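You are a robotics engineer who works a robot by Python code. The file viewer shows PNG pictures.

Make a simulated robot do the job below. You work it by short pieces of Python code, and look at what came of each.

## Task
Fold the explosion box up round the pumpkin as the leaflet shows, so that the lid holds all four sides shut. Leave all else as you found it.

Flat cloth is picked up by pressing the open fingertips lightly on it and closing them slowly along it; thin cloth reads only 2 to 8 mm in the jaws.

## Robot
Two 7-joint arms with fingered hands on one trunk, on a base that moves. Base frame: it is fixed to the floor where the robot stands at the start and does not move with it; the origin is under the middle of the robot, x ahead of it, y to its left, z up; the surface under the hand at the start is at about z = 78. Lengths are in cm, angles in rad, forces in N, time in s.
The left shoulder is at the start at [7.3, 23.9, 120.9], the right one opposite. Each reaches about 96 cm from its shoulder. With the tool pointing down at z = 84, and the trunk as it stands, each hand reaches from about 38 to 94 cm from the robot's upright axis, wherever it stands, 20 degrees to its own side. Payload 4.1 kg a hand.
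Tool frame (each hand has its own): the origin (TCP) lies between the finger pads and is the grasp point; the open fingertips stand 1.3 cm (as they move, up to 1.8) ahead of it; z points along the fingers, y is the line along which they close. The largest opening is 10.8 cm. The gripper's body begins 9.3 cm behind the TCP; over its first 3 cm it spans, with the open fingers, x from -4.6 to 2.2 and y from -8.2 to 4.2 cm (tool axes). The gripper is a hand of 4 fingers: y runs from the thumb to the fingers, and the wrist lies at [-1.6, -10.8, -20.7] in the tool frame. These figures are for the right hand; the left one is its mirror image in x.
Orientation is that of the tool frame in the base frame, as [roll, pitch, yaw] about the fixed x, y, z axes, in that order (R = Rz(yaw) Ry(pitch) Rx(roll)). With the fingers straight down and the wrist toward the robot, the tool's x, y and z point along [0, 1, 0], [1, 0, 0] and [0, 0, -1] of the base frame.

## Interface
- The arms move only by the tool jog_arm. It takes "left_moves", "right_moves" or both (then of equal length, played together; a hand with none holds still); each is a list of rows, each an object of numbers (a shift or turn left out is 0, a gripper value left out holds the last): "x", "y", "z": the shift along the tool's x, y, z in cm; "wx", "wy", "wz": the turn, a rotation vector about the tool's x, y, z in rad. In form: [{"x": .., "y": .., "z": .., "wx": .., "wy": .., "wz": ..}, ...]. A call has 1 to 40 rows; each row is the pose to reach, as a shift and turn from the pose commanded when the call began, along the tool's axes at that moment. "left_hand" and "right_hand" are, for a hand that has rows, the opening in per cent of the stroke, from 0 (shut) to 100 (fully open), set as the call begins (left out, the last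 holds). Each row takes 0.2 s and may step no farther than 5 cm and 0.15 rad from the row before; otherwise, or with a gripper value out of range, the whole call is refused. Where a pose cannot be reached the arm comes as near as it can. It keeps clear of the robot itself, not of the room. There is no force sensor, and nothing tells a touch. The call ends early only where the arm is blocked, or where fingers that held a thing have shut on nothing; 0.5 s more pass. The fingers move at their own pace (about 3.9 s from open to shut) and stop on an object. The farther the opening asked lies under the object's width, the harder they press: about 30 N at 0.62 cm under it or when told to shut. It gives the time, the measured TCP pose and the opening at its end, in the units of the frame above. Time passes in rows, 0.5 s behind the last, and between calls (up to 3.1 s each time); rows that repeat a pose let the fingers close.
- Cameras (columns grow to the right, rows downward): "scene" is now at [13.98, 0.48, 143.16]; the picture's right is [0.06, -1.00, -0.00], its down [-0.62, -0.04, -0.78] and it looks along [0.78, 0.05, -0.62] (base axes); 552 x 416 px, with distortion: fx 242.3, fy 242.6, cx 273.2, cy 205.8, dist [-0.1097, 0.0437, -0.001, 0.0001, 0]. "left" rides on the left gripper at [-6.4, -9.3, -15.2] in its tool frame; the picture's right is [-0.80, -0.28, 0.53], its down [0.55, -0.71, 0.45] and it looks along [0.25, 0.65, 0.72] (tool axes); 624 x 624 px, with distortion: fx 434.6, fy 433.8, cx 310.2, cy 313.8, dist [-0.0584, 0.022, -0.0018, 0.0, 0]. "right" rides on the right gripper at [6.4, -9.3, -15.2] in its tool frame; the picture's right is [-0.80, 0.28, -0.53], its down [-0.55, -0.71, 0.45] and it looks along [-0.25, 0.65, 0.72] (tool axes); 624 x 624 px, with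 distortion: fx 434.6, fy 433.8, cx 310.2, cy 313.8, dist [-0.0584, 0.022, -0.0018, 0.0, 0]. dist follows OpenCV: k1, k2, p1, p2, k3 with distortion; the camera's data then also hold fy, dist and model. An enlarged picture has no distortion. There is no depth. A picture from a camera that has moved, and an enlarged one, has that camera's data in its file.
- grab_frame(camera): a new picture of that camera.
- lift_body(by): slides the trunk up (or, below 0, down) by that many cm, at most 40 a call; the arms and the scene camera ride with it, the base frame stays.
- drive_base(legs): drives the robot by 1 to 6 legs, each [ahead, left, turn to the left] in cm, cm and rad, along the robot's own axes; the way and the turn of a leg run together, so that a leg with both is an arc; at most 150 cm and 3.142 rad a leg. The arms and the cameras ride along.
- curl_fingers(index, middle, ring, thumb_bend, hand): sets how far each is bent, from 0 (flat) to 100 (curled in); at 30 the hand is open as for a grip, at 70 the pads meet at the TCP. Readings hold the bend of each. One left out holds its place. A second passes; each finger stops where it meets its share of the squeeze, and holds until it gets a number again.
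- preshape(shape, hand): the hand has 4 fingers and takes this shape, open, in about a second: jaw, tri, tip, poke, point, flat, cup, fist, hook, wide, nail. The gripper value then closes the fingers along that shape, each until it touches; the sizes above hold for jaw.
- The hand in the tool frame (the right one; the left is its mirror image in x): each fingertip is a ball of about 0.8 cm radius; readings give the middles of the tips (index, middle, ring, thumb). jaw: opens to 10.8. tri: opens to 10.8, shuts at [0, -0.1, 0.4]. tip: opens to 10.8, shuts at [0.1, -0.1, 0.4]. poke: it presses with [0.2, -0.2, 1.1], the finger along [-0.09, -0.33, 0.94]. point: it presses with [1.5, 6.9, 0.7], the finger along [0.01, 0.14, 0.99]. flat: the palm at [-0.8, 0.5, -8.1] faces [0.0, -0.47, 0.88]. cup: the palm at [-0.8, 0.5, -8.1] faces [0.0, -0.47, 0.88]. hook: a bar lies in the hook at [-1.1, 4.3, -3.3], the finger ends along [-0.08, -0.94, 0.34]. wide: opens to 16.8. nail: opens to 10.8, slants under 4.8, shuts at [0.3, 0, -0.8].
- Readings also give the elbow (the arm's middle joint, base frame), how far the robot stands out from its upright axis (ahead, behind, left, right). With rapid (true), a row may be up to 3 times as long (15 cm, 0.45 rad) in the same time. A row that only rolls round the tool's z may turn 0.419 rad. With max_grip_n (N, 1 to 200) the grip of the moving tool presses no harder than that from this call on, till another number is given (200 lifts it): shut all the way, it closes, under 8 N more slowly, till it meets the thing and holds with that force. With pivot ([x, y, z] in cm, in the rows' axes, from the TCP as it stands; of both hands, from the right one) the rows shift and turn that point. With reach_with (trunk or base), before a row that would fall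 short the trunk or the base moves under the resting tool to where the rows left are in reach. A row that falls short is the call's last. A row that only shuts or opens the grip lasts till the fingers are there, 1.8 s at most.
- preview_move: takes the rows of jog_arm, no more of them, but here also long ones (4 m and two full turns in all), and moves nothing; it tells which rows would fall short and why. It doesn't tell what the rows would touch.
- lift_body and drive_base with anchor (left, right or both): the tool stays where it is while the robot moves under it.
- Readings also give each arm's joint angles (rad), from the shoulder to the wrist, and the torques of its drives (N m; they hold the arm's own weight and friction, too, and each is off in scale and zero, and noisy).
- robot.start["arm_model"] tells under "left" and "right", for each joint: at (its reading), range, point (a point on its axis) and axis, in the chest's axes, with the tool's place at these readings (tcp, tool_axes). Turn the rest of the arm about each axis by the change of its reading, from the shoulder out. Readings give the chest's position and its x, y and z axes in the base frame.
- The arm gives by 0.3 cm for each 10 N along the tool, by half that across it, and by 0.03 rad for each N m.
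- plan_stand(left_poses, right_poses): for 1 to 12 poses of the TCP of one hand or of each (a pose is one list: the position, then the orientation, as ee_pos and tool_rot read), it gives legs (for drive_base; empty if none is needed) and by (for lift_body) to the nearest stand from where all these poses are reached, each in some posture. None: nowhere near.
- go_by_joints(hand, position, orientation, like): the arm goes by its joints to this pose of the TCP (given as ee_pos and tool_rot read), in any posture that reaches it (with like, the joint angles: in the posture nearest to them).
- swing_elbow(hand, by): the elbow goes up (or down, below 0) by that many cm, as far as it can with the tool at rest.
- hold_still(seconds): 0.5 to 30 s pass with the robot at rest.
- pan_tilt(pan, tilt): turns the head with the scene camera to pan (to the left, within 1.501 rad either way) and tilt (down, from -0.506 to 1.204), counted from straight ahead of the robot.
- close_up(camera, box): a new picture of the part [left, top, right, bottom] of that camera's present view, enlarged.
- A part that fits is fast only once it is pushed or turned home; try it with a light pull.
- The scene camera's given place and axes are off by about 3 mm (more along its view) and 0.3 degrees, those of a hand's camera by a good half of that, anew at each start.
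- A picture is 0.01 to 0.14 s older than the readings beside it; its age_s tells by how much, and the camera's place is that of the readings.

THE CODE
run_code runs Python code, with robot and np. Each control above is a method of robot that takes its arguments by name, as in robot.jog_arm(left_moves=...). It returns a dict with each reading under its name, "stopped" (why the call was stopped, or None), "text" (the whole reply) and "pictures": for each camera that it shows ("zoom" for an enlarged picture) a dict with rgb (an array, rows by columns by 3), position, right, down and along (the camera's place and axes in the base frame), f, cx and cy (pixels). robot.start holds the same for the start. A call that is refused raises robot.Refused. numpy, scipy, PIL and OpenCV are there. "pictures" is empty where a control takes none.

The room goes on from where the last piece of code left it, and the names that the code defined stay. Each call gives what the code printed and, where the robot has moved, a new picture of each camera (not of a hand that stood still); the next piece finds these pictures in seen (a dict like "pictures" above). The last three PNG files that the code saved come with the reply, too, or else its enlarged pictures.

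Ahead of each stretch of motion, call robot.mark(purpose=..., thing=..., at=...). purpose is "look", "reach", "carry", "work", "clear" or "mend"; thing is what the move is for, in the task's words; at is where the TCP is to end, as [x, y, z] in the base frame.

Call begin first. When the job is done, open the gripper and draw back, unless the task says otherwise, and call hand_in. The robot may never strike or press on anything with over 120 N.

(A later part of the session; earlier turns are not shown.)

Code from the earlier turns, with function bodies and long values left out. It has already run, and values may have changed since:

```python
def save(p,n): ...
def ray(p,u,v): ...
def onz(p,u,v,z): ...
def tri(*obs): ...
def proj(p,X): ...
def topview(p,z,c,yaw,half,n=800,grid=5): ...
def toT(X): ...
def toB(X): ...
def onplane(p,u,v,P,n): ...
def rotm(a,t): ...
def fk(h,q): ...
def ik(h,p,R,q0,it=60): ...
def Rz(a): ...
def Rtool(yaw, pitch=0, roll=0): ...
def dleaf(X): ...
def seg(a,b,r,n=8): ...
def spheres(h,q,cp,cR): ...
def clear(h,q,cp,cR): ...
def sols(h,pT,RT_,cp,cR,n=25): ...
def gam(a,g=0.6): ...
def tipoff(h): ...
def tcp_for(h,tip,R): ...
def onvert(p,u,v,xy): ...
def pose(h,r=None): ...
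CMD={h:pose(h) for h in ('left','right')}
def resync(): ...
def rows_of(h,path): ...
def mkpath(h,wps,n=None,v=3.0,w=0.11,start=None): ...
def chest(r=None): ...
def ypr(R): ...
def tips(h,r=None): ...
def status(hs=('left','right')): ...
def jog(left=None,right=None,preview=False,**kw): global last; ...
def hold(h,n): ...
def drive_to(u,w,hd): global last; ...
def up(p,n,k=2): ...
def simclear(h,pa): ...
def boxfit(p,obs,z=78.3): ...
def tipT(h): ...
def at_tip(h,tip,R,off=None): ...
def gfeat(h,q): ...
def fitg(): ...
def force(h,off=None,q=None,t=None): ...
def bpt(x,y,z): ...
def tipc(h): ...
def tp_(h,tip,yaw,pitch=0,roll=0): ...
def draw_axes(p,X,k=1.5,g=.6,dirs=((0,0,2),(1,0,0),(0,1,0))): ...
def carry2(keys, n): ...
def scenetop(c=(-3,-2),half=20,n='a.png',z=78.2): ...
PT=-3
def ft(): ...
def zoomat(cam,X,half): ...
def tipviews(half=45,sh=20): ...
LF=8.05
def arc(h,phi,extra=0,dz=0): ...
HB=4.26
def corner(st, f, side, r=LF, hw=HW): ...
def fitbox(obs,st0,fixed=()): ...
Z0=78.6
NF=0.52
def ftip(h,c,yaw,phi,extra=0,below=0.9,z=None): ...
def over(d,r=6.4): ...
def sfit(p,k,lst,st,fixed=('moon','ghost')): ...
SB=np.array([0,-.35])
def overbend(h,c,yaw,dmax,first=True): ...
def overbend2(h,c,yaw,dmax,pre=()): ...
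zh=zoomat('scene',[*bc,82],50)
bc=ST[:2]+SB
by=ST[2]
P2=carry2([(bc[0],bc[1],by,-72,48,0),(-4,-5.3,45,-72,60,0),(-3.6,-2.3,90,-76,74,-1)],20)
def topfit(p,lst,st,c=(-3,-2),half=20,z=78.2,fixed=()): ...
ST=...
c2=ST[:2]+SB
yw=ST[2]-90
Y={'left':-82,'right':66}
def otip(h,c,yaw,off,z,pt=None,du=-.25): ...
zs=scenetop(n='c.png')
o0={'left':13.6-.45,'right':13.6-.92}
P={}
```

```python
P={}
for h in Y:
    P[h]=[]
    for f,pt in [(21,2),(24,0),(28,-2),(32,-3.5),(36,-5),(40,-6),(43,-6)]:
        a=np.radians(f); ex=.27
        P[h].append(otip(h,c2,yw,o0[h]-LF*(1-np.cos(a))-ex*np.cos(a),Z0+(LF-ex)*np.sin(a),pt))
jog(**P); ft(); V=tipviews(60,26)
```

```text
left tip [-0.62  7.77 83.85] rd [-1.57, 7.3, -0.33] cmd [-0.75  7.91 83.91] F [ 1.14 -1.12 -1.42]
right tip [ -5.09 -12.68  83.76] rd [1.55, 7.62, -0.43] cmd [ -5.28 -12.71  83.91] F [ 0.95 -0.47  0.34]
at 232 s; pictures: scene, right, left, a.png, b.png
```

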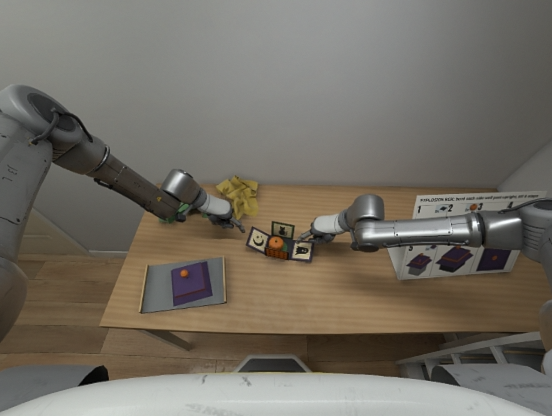

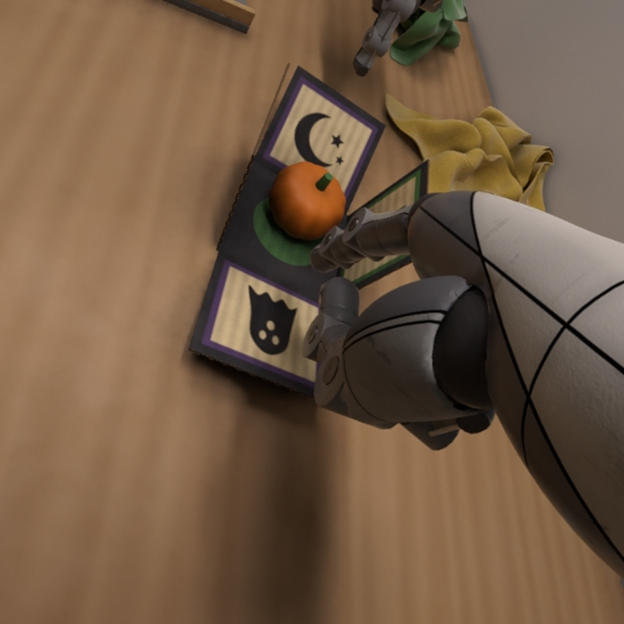

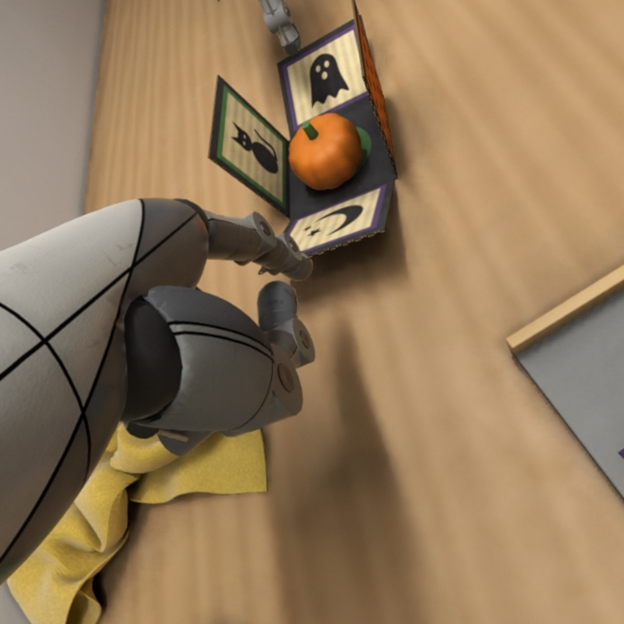

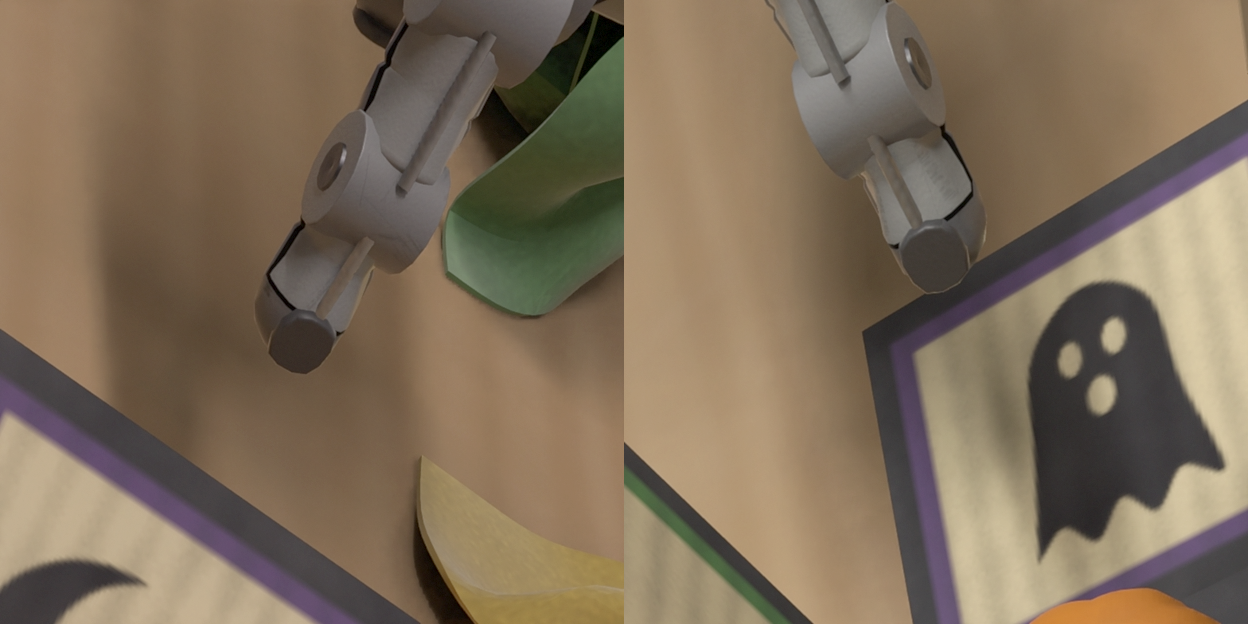

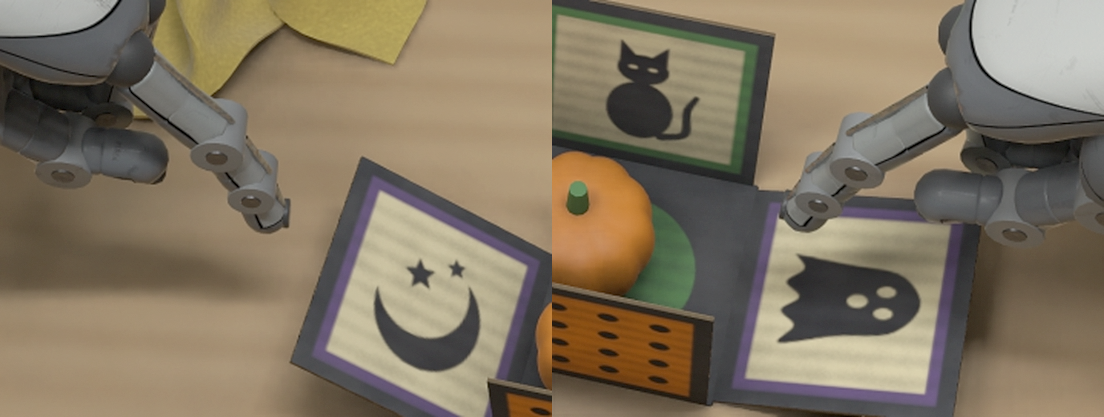

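```python
zs=zoomat('scene',[-3,-5,81],50); up(zs,'a.png',1.7)
L=seen['left'];Rr_=seen['right']
ST=fitbox([(L,'moon',1,LF,(386,229)),(L,'moon',1,0,(396,178)),(L,'ghost',1,LF,(277,62)),(L,'cat',1,LF,(211,157)),(L,'cat',-1,LF,(220,75)),(L,'cat',1,0,(289,217)),
(Rr_,'moon',1,LF,(299,64)),(Rr_,'moon',-1,LF,(386,124)),(Rr_,'ghost',-1,LF,(188,349)),(Rr_,'ghost',-1,0,(217,250)),(Rr_,'cat',1,LF,(429,158))],[-3.5,-5,78,25,84,14,84])
r=robot.grab_frame(camera='right'); print(r['text'][:300]); save(r['pictures']['right'],'b.png')
```

```text
box [-3.74 -5.63 77.08] {'moon': 30.0, 'bat': 84.0, 'ghost': 16.3, 'cat': 82.6} bias [ 0.14  0.03 -0.24 -0.14 -0.03  0.09] cost 15.6
taken
at 232 s; pictures: a.png, b.png
```

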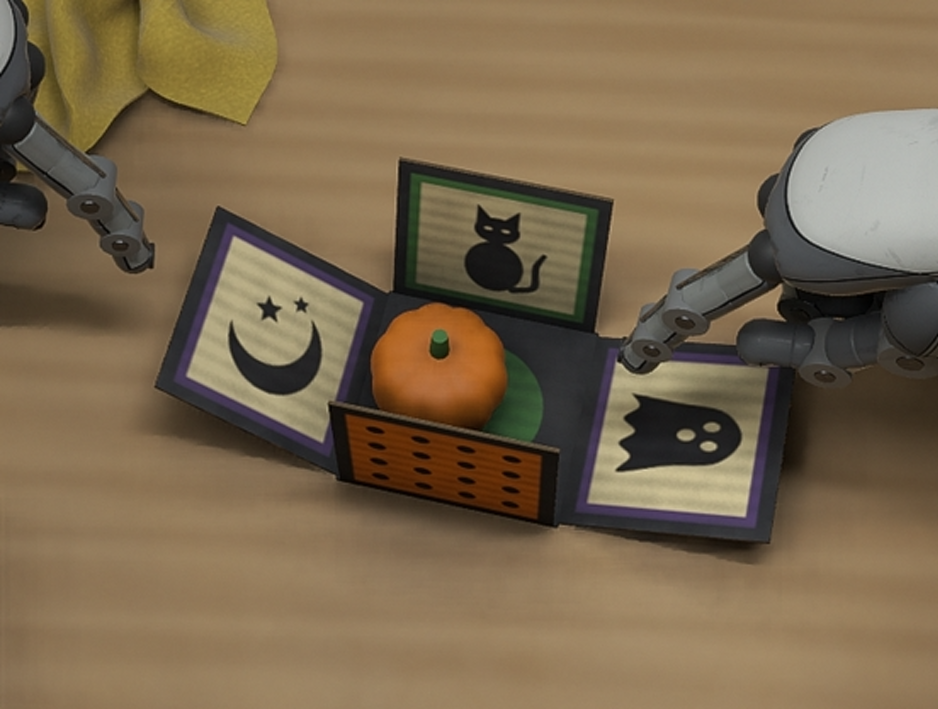

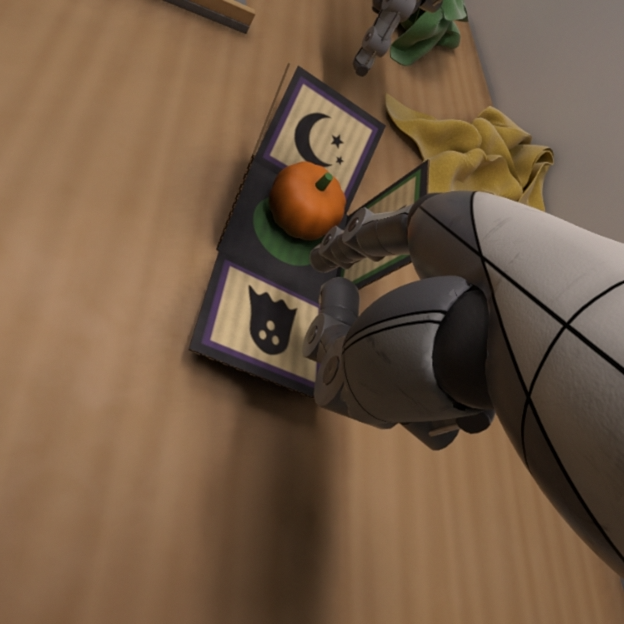

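```python
c2=ST[:2].copy(); yw=ST[2]-90; f0={'left':30.0,'right':16.3}
def edge(f,gap=0,below=1.2): a=np.radians(f); return HB+LF*np.cos(a)+NF+gap, Z0+LF*np.sin(a)-below
P={'left':mkpath('left',[otip('left',c2,yw,*edge(30,1.4,0.6)),otip('left',c2,yw,*edge(30,.6,1.4))],n=9),
   'right':mkpath('right',[otip('right',c2,yw,*edge(16.3,1.5,-1.4),-6),otip('right',c2,yw,*edge(16.3,1.5,1.0),-6),otip('right',c2,yw,*edge(16.3,.7,1.2),-4)],n=9)}
c=simclear('right',P['right'])[0].min(); print(c)
if c>3.5:
    jog(**P); ft(); status(); V=tipviews(60,26)
```

```text
5.463887275781663
left tip [-1.11  6.25 81.15] rd [-1.54, 6.76, -0.02] cmd [-1.22  6.47 81.23] F [ 1.32 -1.66 -1.44]
right tip [ -6.77 -18.45  79.49] rd [1.54, 6.8, 0.05] cmd [ -6.94 -18.45  79.66] F [ 1.87  1.54 -2.13]
t 233.9 stopped None chest [-58.38  -3.4  135.33] head 0.5
left p [-0.54 13.19 81.47] err [ 0.14 -0.21 -0.11] ypr [-82.16  -2.73  -0.23] w 0.02 point [28.0, 100.0, 100.0, 99.0] 
   q [ 1.34  0.7  -2.35  1.48  0.62  0.25  0.63] elbow [-15.68  35.93 130.99] clr leaf 53.5 wall 21.5 
   tips [[-1.54, 6.76, -0.02], [1.1, -0.83, -6.22], [2.73, -1.03, -6.76], [-1.08, 3.5, -2.99]] tq [22.17, 7.96, 6.43, -0.97, -0.06, 0.6, -0.02]
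right p [ -8.15 -25.26  79.97] err [ 0.18 -0.   -0.16] ypr [66.08 -4.1   0.11] w 0.0 point [28.0, 99.0, 100.0, 99.0] 
   q [ 0.78  1.03 -1.59  1.84  0.85 -0.38  0.12] elbow [-28.62 -55.51 122.04] clr leaf 5.5 wall 30.6 
   tips [[1.54, 6.8, 0.05], [-1.08, -0.84, -6.06], [-2.66, -1.06, -6.8], [1.02, 3.5, -2.98]] tq [15.45, 11.68, 7.03, 3.42, -0.74, 0.4, 0.06]
at 234 s; pictures: scene, right, left, a.png, b.png
```

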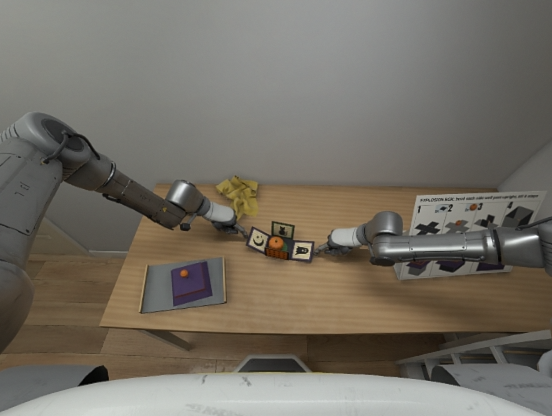

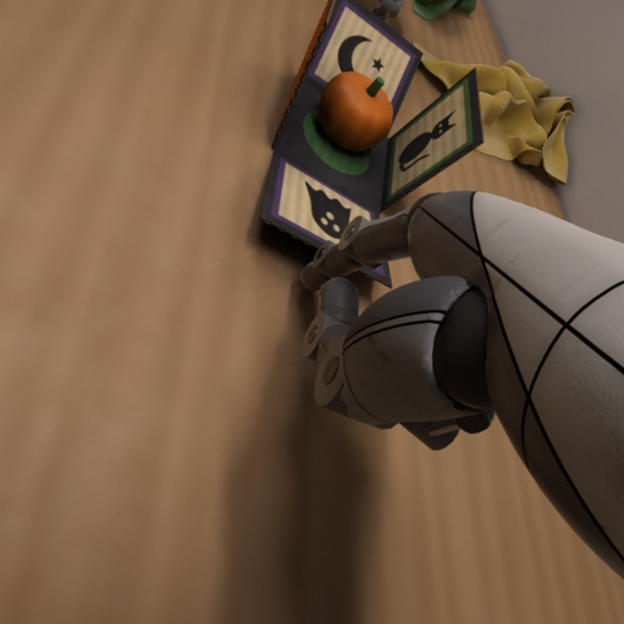

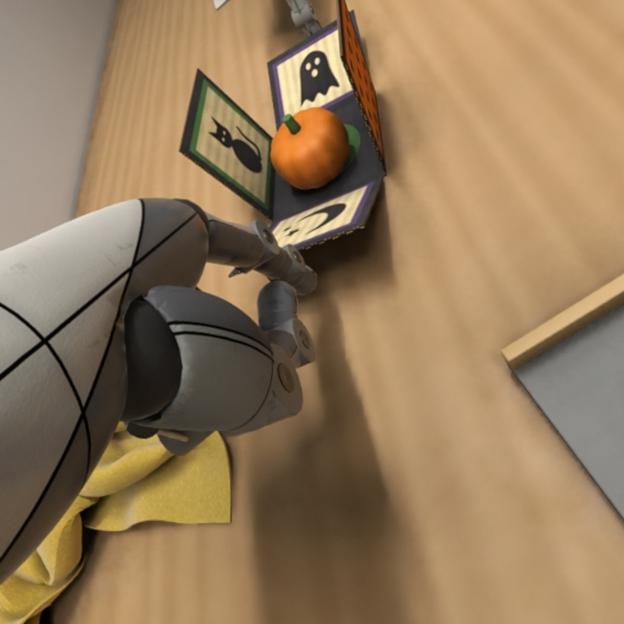

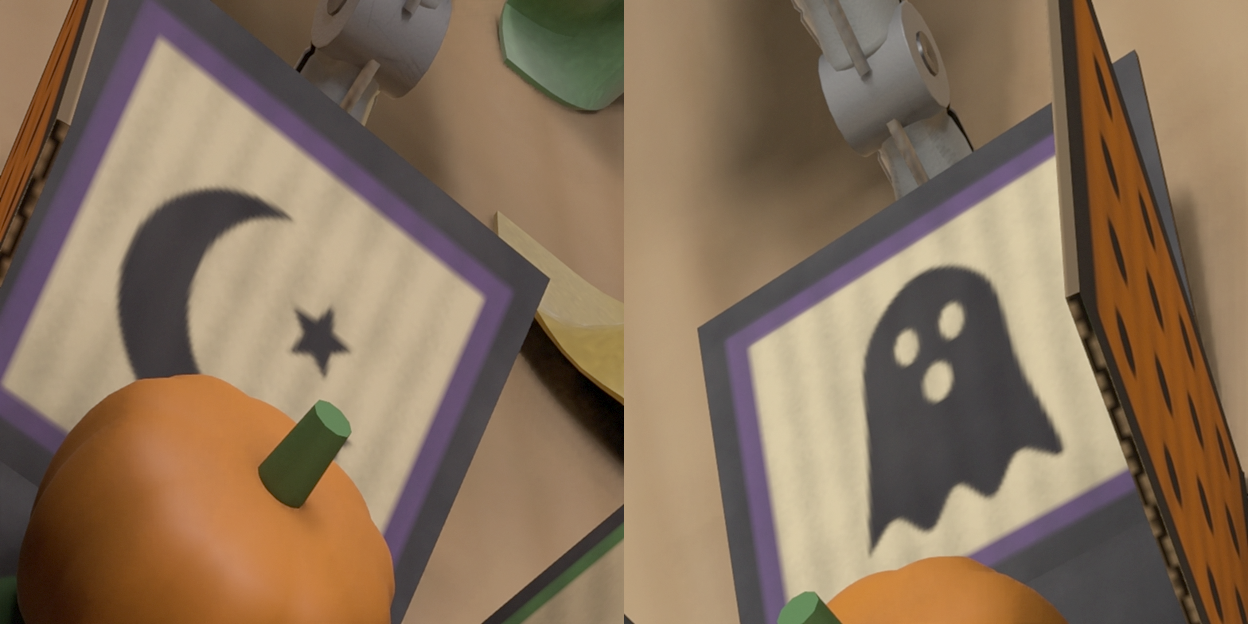

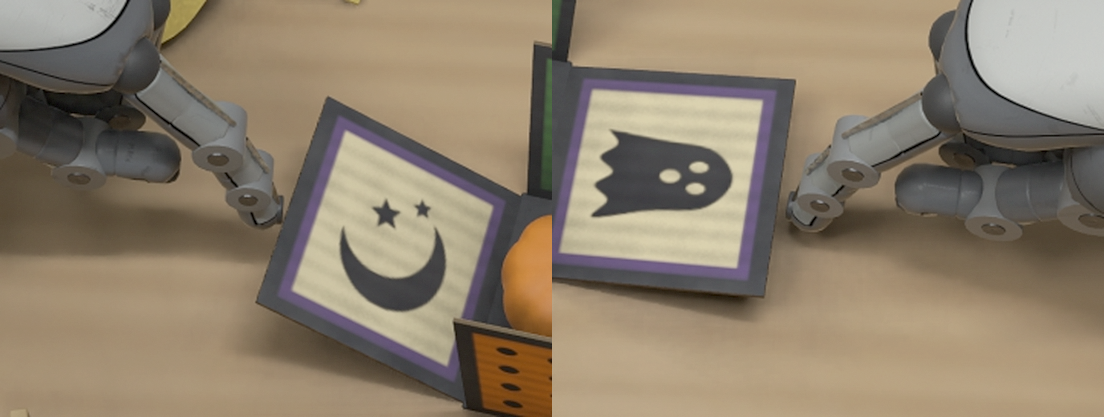

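```python
P={h:[] for h in Y}
for fl,bl,fr,br in [(30,1.4,16.3,1.2),(30,1.4,19,1.25),(30,1.4,23,1.3),(31,1.5,28,1.35),(34,1.7,34,1.5),(40,2.0,40,1.8),(46,2.3,46,2.1),(52,2.6,52,2.4),(58,2.9,58,2.7),(64,3.1,64,3),(70,3.3,70,3.3),(74,3.4,74,3.4)]:
    P['left'].append(otip('left',c2,yw,*edge(fl,-.2,bl))); P['right'].append(otip('right',c2,yw,*edge(fr,-.25,br)))
jog(**P); ft(); zs=zoomat('scene',[*c2,82],45); up(zs,'a.png',1.7)
```

```text
left tip [-2.36  1.04 82.77] rd [-1.52, 6.69, 0.13] cmd [-2.46  1.05 82.94] F [ 1.85 -1.88 -1.9 ]
right tip [ -5.3  -12.13  82.69] rd [1.54, 6.8, 0.05] cmd [ -5.49 -12.15  82.94] F [ 0.74  0.   -0.58]
at 238 s; pictures: scene, right, left, a.png
```

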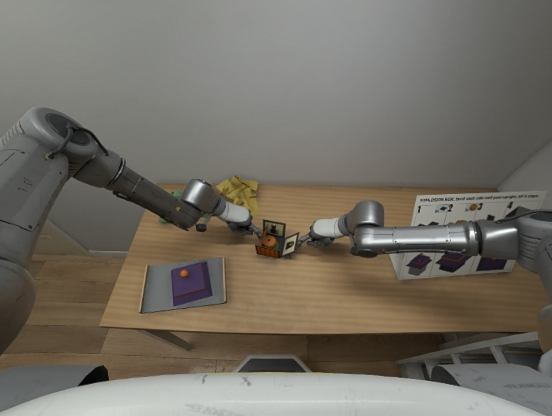

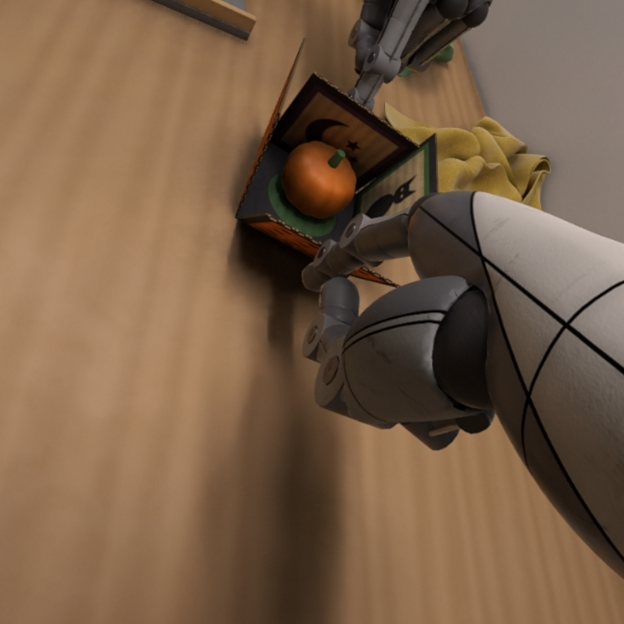

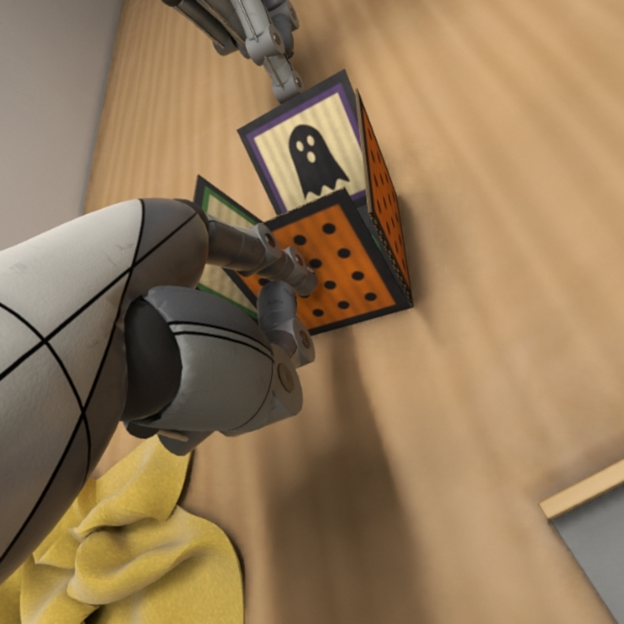

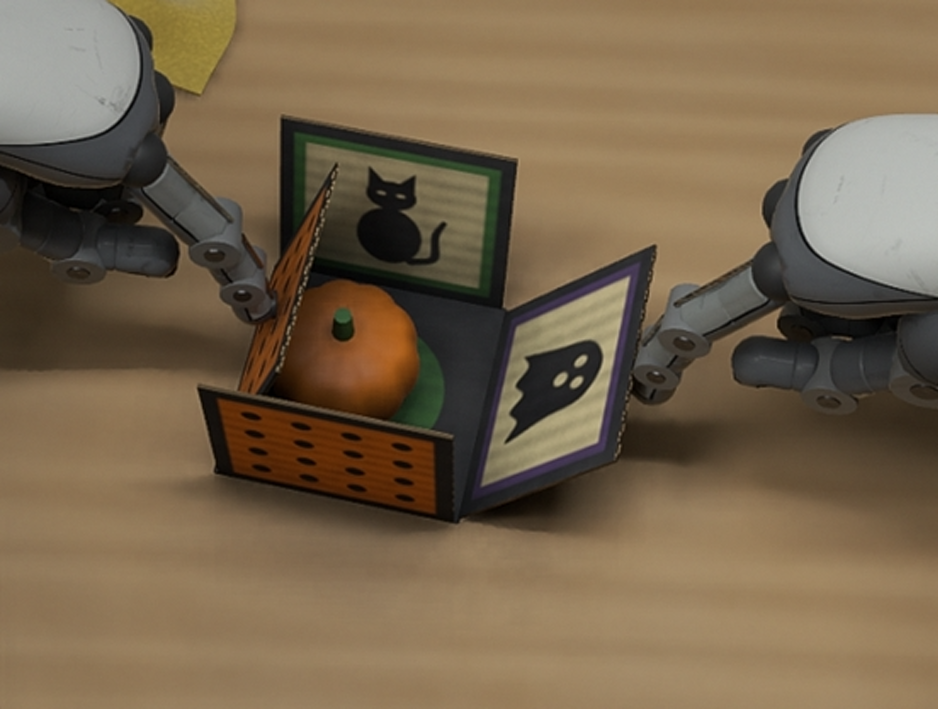

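```python
ST=sfit(zs,1.7,[('cat',1,LF,281,117),('cat',-1,LF,517,160),('bat',-1,LF,197,385),('bat',1,LF,454,432),('bat',1,0,458,522),('cat',-1,0,504,308),('ghost',1,LF,654,245),('ghost',-1,LF,615,458),('moon',-1,LF,339,164)],[-3,-3,78,108,84,50,84],())
c2=ST[:2]+SB; yw=ST[2]-90
def along(c,yaw,d): return c+Rz(np.radians(yaw))[:2,:2]@[0,d]
def overbend3(h,c,yaw,pre,opre,dmax=46,n0=7):
    o='right' if h=='left' else 'left'; s=1 if h=='left' else -1
    c3=along(c,yaw,-s*.35)
    po=mkpath(o,[otip(o,c,yaw,*p) for p in opre]+[otip(o,c,yaw,5.3,79.6,5)],n=n0)
    pw=mkpath(h,[otip(h,c,yaw,*pre[0])],n=n0-2)
    pw+=mkpath(h,[otip(h,c,yaw,*p) for p in pre[1:]]+[otip(h,c3,yaw,*over(d),du=-.5) for d in (0,12,24,35)],n=13,start=pw[-1])+[otip(h,c3,yaw,*over(d),du=-.5) for d in np.linspace(38,dmax,5)]
    po+=[po[-1]]*(len(pw)-len(po))
    return {h:pw,o:po}
P=overbend3('right',c2,yw,[(9.4,83.1),(7,84.2)],[(5.6,81.8,0),(5.8,80.4,4)])
jog(**P); ft(); zh=zoomat('scene',[*c2,82],45); up(zh,'a.png',1.7)
```

```text
box [-3.14 -2.1  77.92] {'moon': 108.4, 'bat': 83.4, 'ghost': 52.7, 'cat': 82.4} bias [-0.   -0.   -0.13] cost 4.9
left tip [-2.07  2.82 79.56] rd [-1.53, 6.7, 0.0] cmd [-2.28  2.78 79.6 ] F [ 0.71  1.26 -0.19]
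right tip [-3.6  -2.09 83.18] rd [1.54, 6.8, 0.05] cmd [-3.62 -2.28 83.25] F [ 0.99 -2.16  1.92]
at 243 s; pictures: scene, right, left, a.png
```

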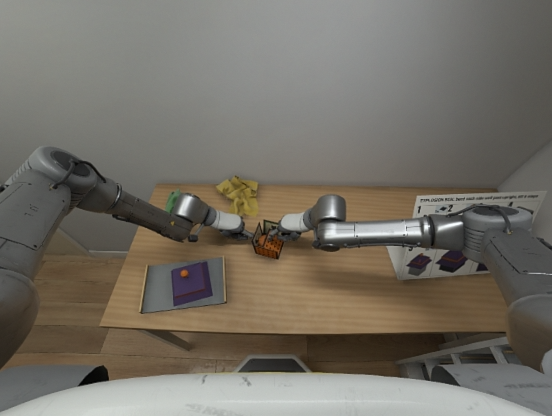

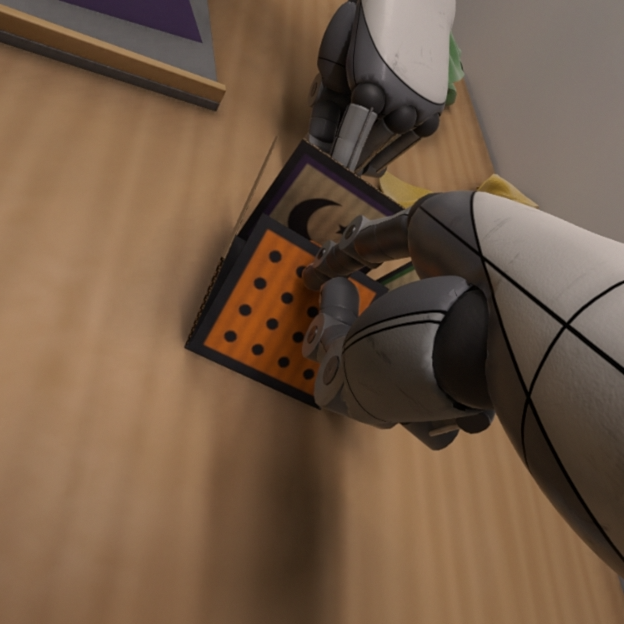

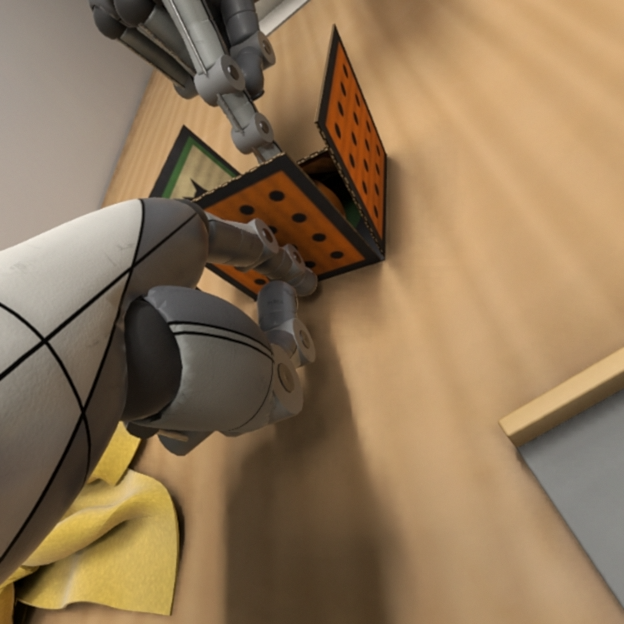

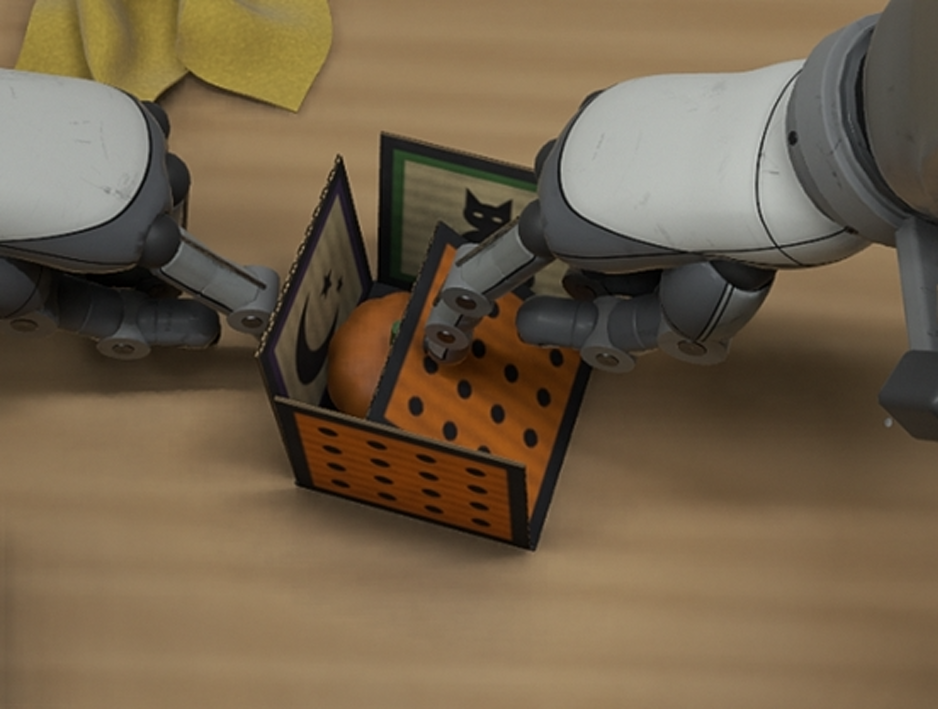

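```python
ST=sfit(zh,1.7,[('cat',1,LF,381,133),('bat',-1,LF,274,397),('bat',1,LF,526,466),('bat',1,0,533,549),('ghost',1,LF,440,221),('ghost',-1,LF,365,421),('moon',-1,LF,341,155),('moon',1,LF,259,356)],[*ST[:3],80,84,134,84],())
p,R=CMD['right']
jog(right=mkpath('right',[(p+[0,.12,-1.05],R)],n=9),left=mkpath('left',[otip('left',c2,yw,7.0,80,5)],n=9)); ft()
zh=zoomat('scene',[*c2,82],45); up(zh,'a.png',1.7)
```

```text
box [-3.3  -1.81 73.61] {'moon': 84.1, 'bat': 82.4, 'ghost': 137.0, 'cat': 82.5} bias [-0.   -0.   -0.11] cost 3.5
left tip [-1.84  4.31 79.95] rd [-1.53, 6.7, 0.0] cmd [-1.92  4.44 80.  ] F [ 1.01 -1.24 -1.  ]
right tip [-3.52 -2.08 82.71] rd [1.46, 6.63, 0.04] cmd [-3.62 -2.16 82.2 ] F [-0.31 -2.55  8.15]
at 246 s; pictures: scene, right, left, a.png
```

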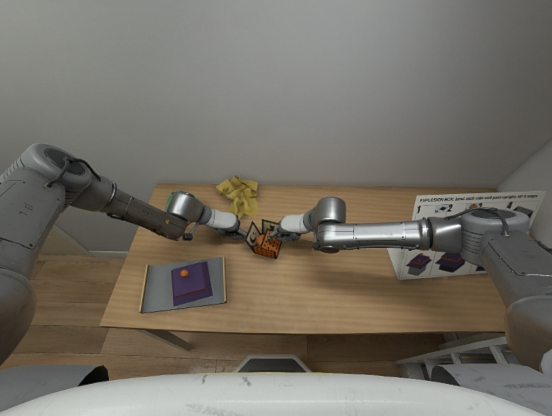

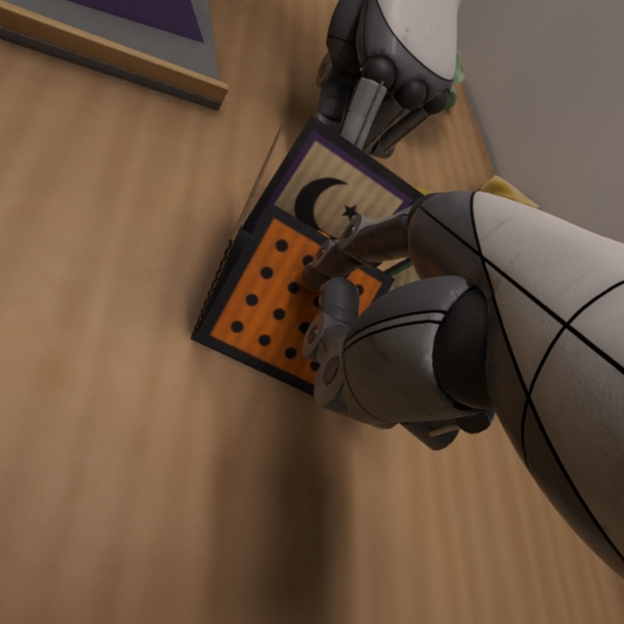

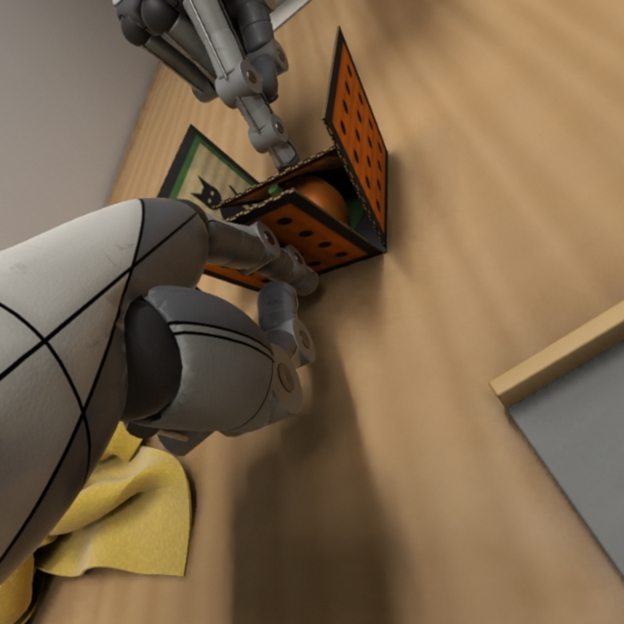

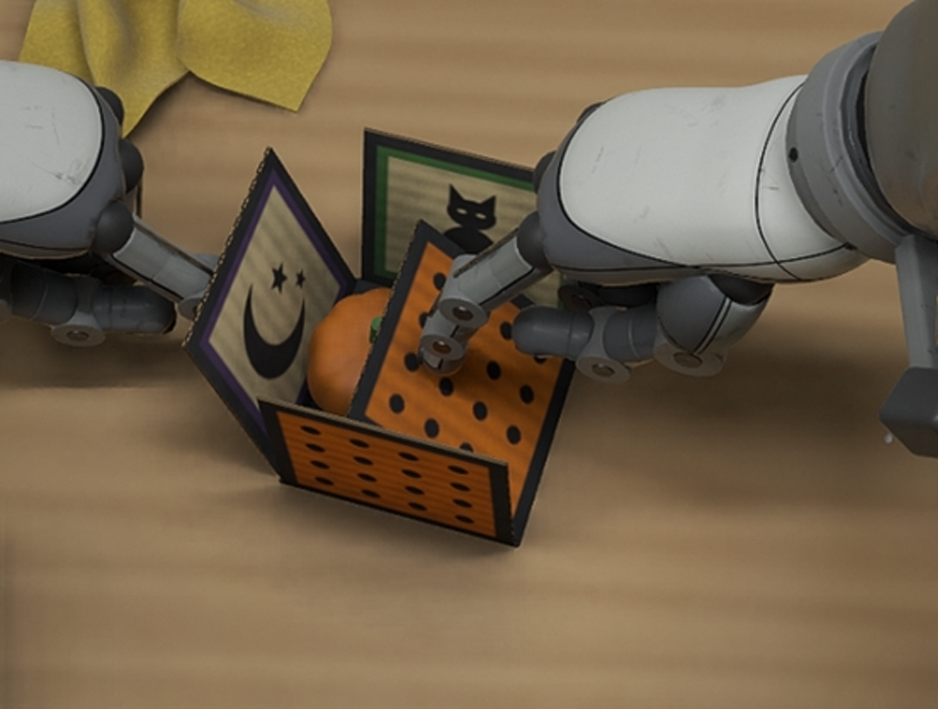

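```python
last=robot.hold_still(seconds=10); ft(); zh=zoomat('scene',[*c2,82],45); up(zh,'a.png',1.7)
```

```text
left tip [-1.89  4.39 79.89] rd [-1.53, 6.7, 0.0] cmd [-1.92  4.44 80.  ] F [ 0.79 -0.11  0.22]
right tip [-3.53 -2.12 82.13] rd [1.51, 6.75, -0.01] cmd [-3.62 -2.16 82.2 ] F [ 0.1  -1.22  1.77]
at 256 s; pictures: scene, right, left, a.png
```

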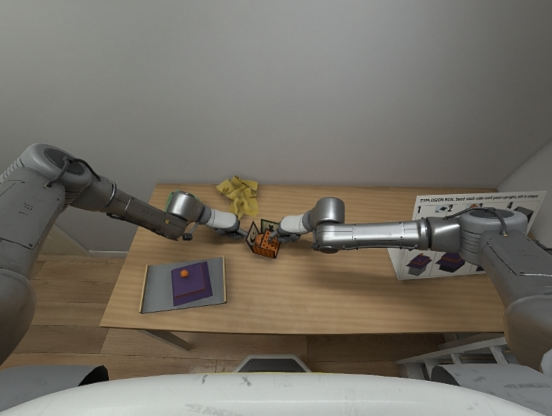

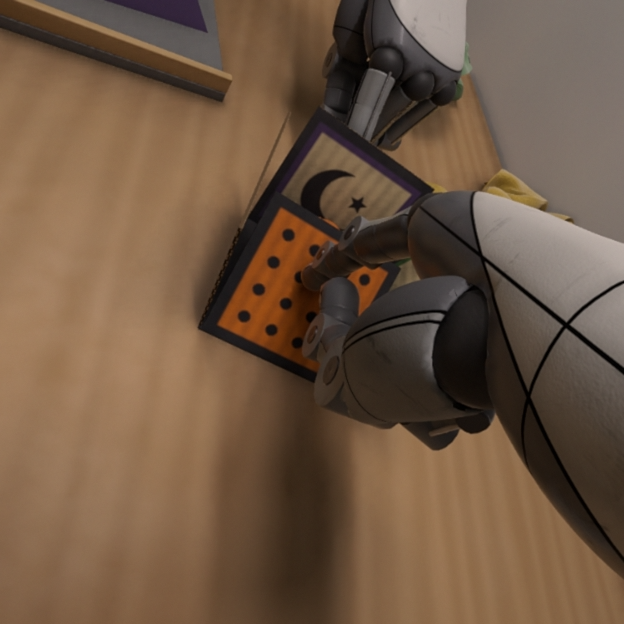

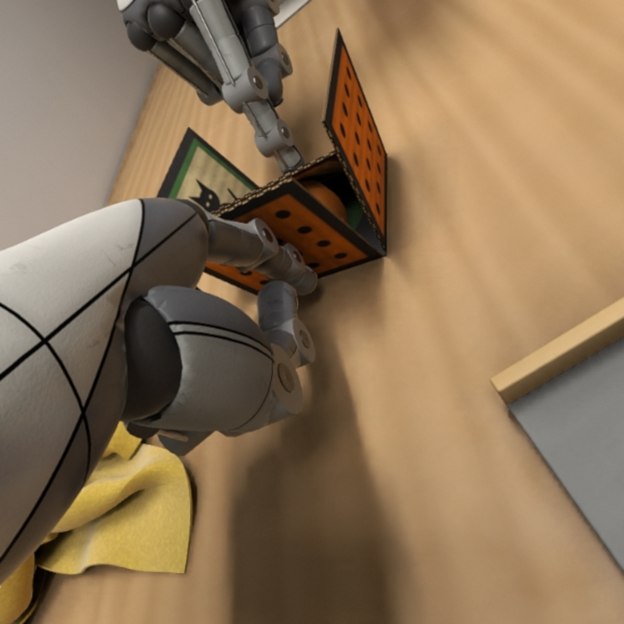

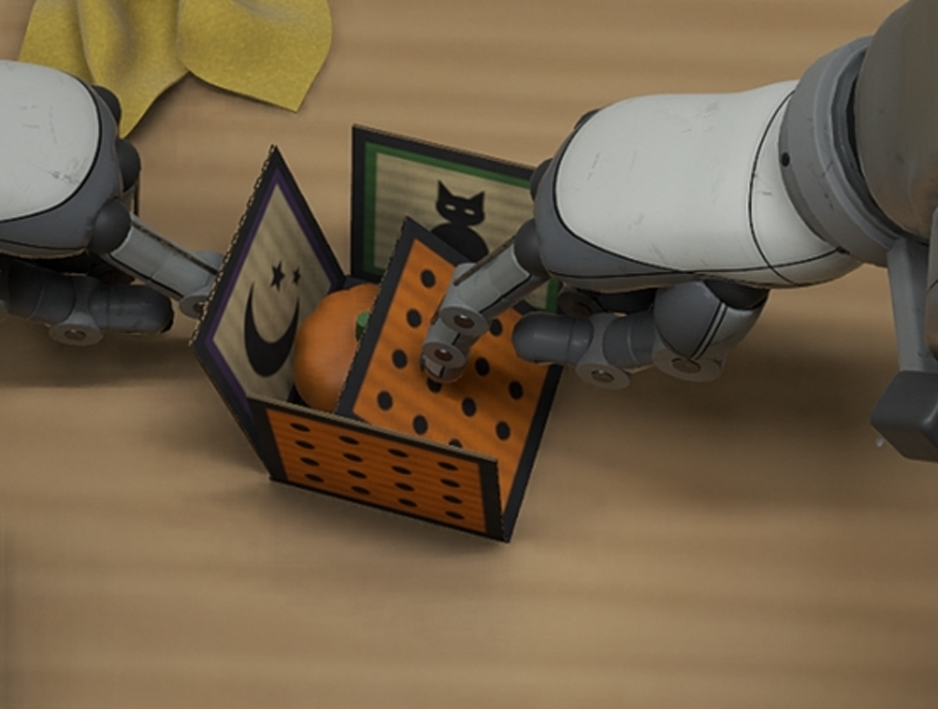

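```python
ST=sfit(zh,1.7,[('cat',1,LF,352,126),('bat',-1,LF,246,395),('bat',1,LF,498,460),('bat',1,0,508,543),('ghost',1,LF,406,216),('ghost',-1,LF,333,416),('moon',-1,LF,276,144),('moon',1,LF,193,346)],[*ST[:3],80,84,134,84],())
c2=ST[:2]+SB; yw=ST[2]-90; Y={'left':-85,'right':62}
pr=mkpath('right',[otip('right',c2,yw,1.9,83.3,du=-.5),otip('right',c2,yw,4,84),otip('right',c2,yw,6.7,83.5),otip('right',c2,yw,6.8,80.5,4)],n=11)
pl=hold('left',4)+mkpath('left',[otip('left',c2,yw,7.8,84)],n=7)
jog(left=pl,right=pr); ft(); zh=zoomat('scene',[*c2,82],45); up(zh,'a.png',1.7)
```

```text
box [-3.09 -0.89 74.38] {'moon': 74.6, 'bat': 81.8, 'ghost': 138.9, 'cat': 82.0} bias [-0.    0.   -0.05] cost 2.2
left tip [-1.15  6.27 84.07] rd [-1.53, 6.7, 0.0] cmd [-1.23  6.34 84.  ] F [ 1.47 -1.97 -1.32]
right tip [-4.99 -7.82 80.45] rd [1.51, 6.75, -0.01] cmd [-5.16 -7.72 80.5 ] F [ 1.27  0.51 -0.5 ]
at 259 s; pictures: scene, right, left, a.png
```

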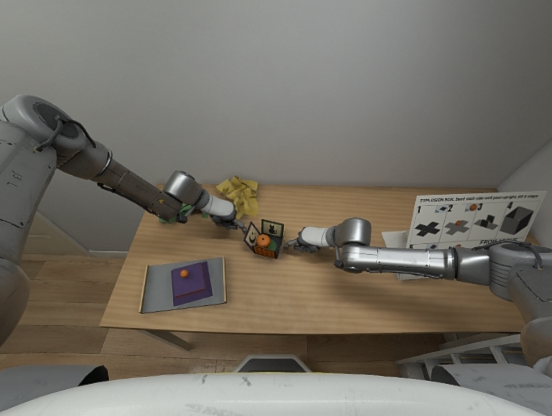

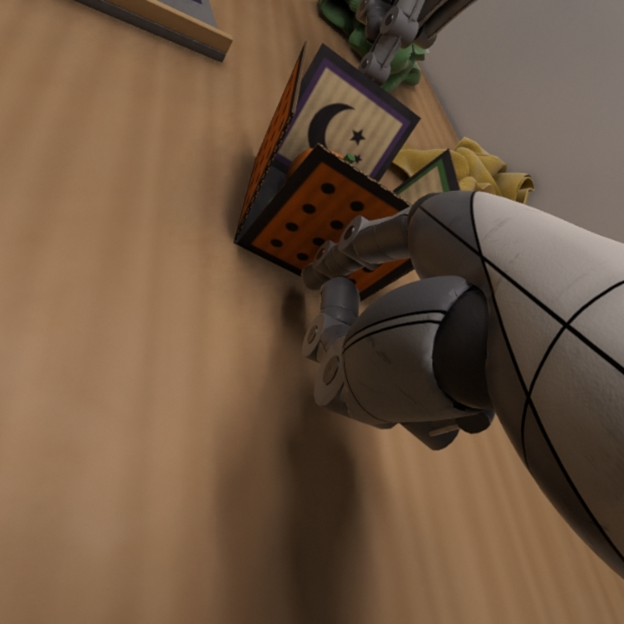

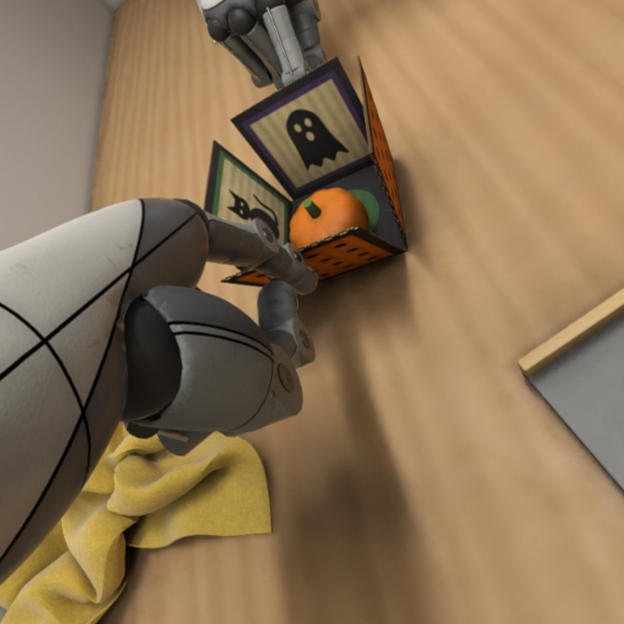

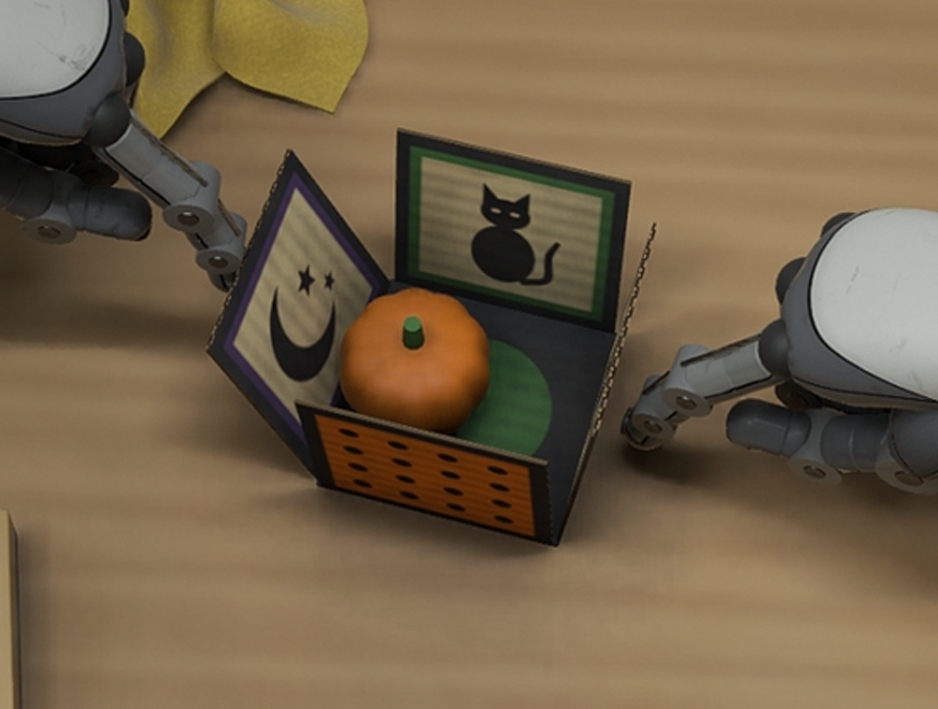

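```python
ST=sfit(zh,1.7,[('cat',1,LF,397,131),('cat',-1,LF,630,183),('bat',-1,LF,296,401),('bat',1,LF,549,462),('bat',1,0,556,546),('cat',-1,0,615,333),('ghost',1,LF,653,223),('moon',-1,LF,290,149),('moon',1,LF,209,350)],[*ST[:3],66,84,84,84],())
c2=ST[:2]+SB; yw=ST[2]-90
robot.mark(purpose='work',thing='last side of the box',at=list(toB(otip('left',c2,yw,*over(50))[0])))
P=overbend3('left',c2,yw,[(7.0,84.3)],[],dmax=47,n0=4)
jog(**P); ft(); zh=zoomat('scene',[*c2,82],45); up(zh,'a.png',1.7)
```

```text
box [-3.19 -1.23 75.16] {'moon': 66.4, 'bat': 82.2, 'ghost': 83.0, 'cat': 81.8} bias [-0.    0.   -0.12] cost 5.0
left tip [-3.57 -1.58 83.17] rd [-1.54, 6.66, 0.04] cmd [-3.71 -1.6  83.17] F [0.68 0.88 0.62]
right tip [-4.68 -6.75 79.52] rd [1.55, 6.74, -0.06] cmd [-4.79 -6.64 79.6 ] F [ 0.17 -1.67 -0.03]
at 264 s; pictures: scene, right, left, a.png
```

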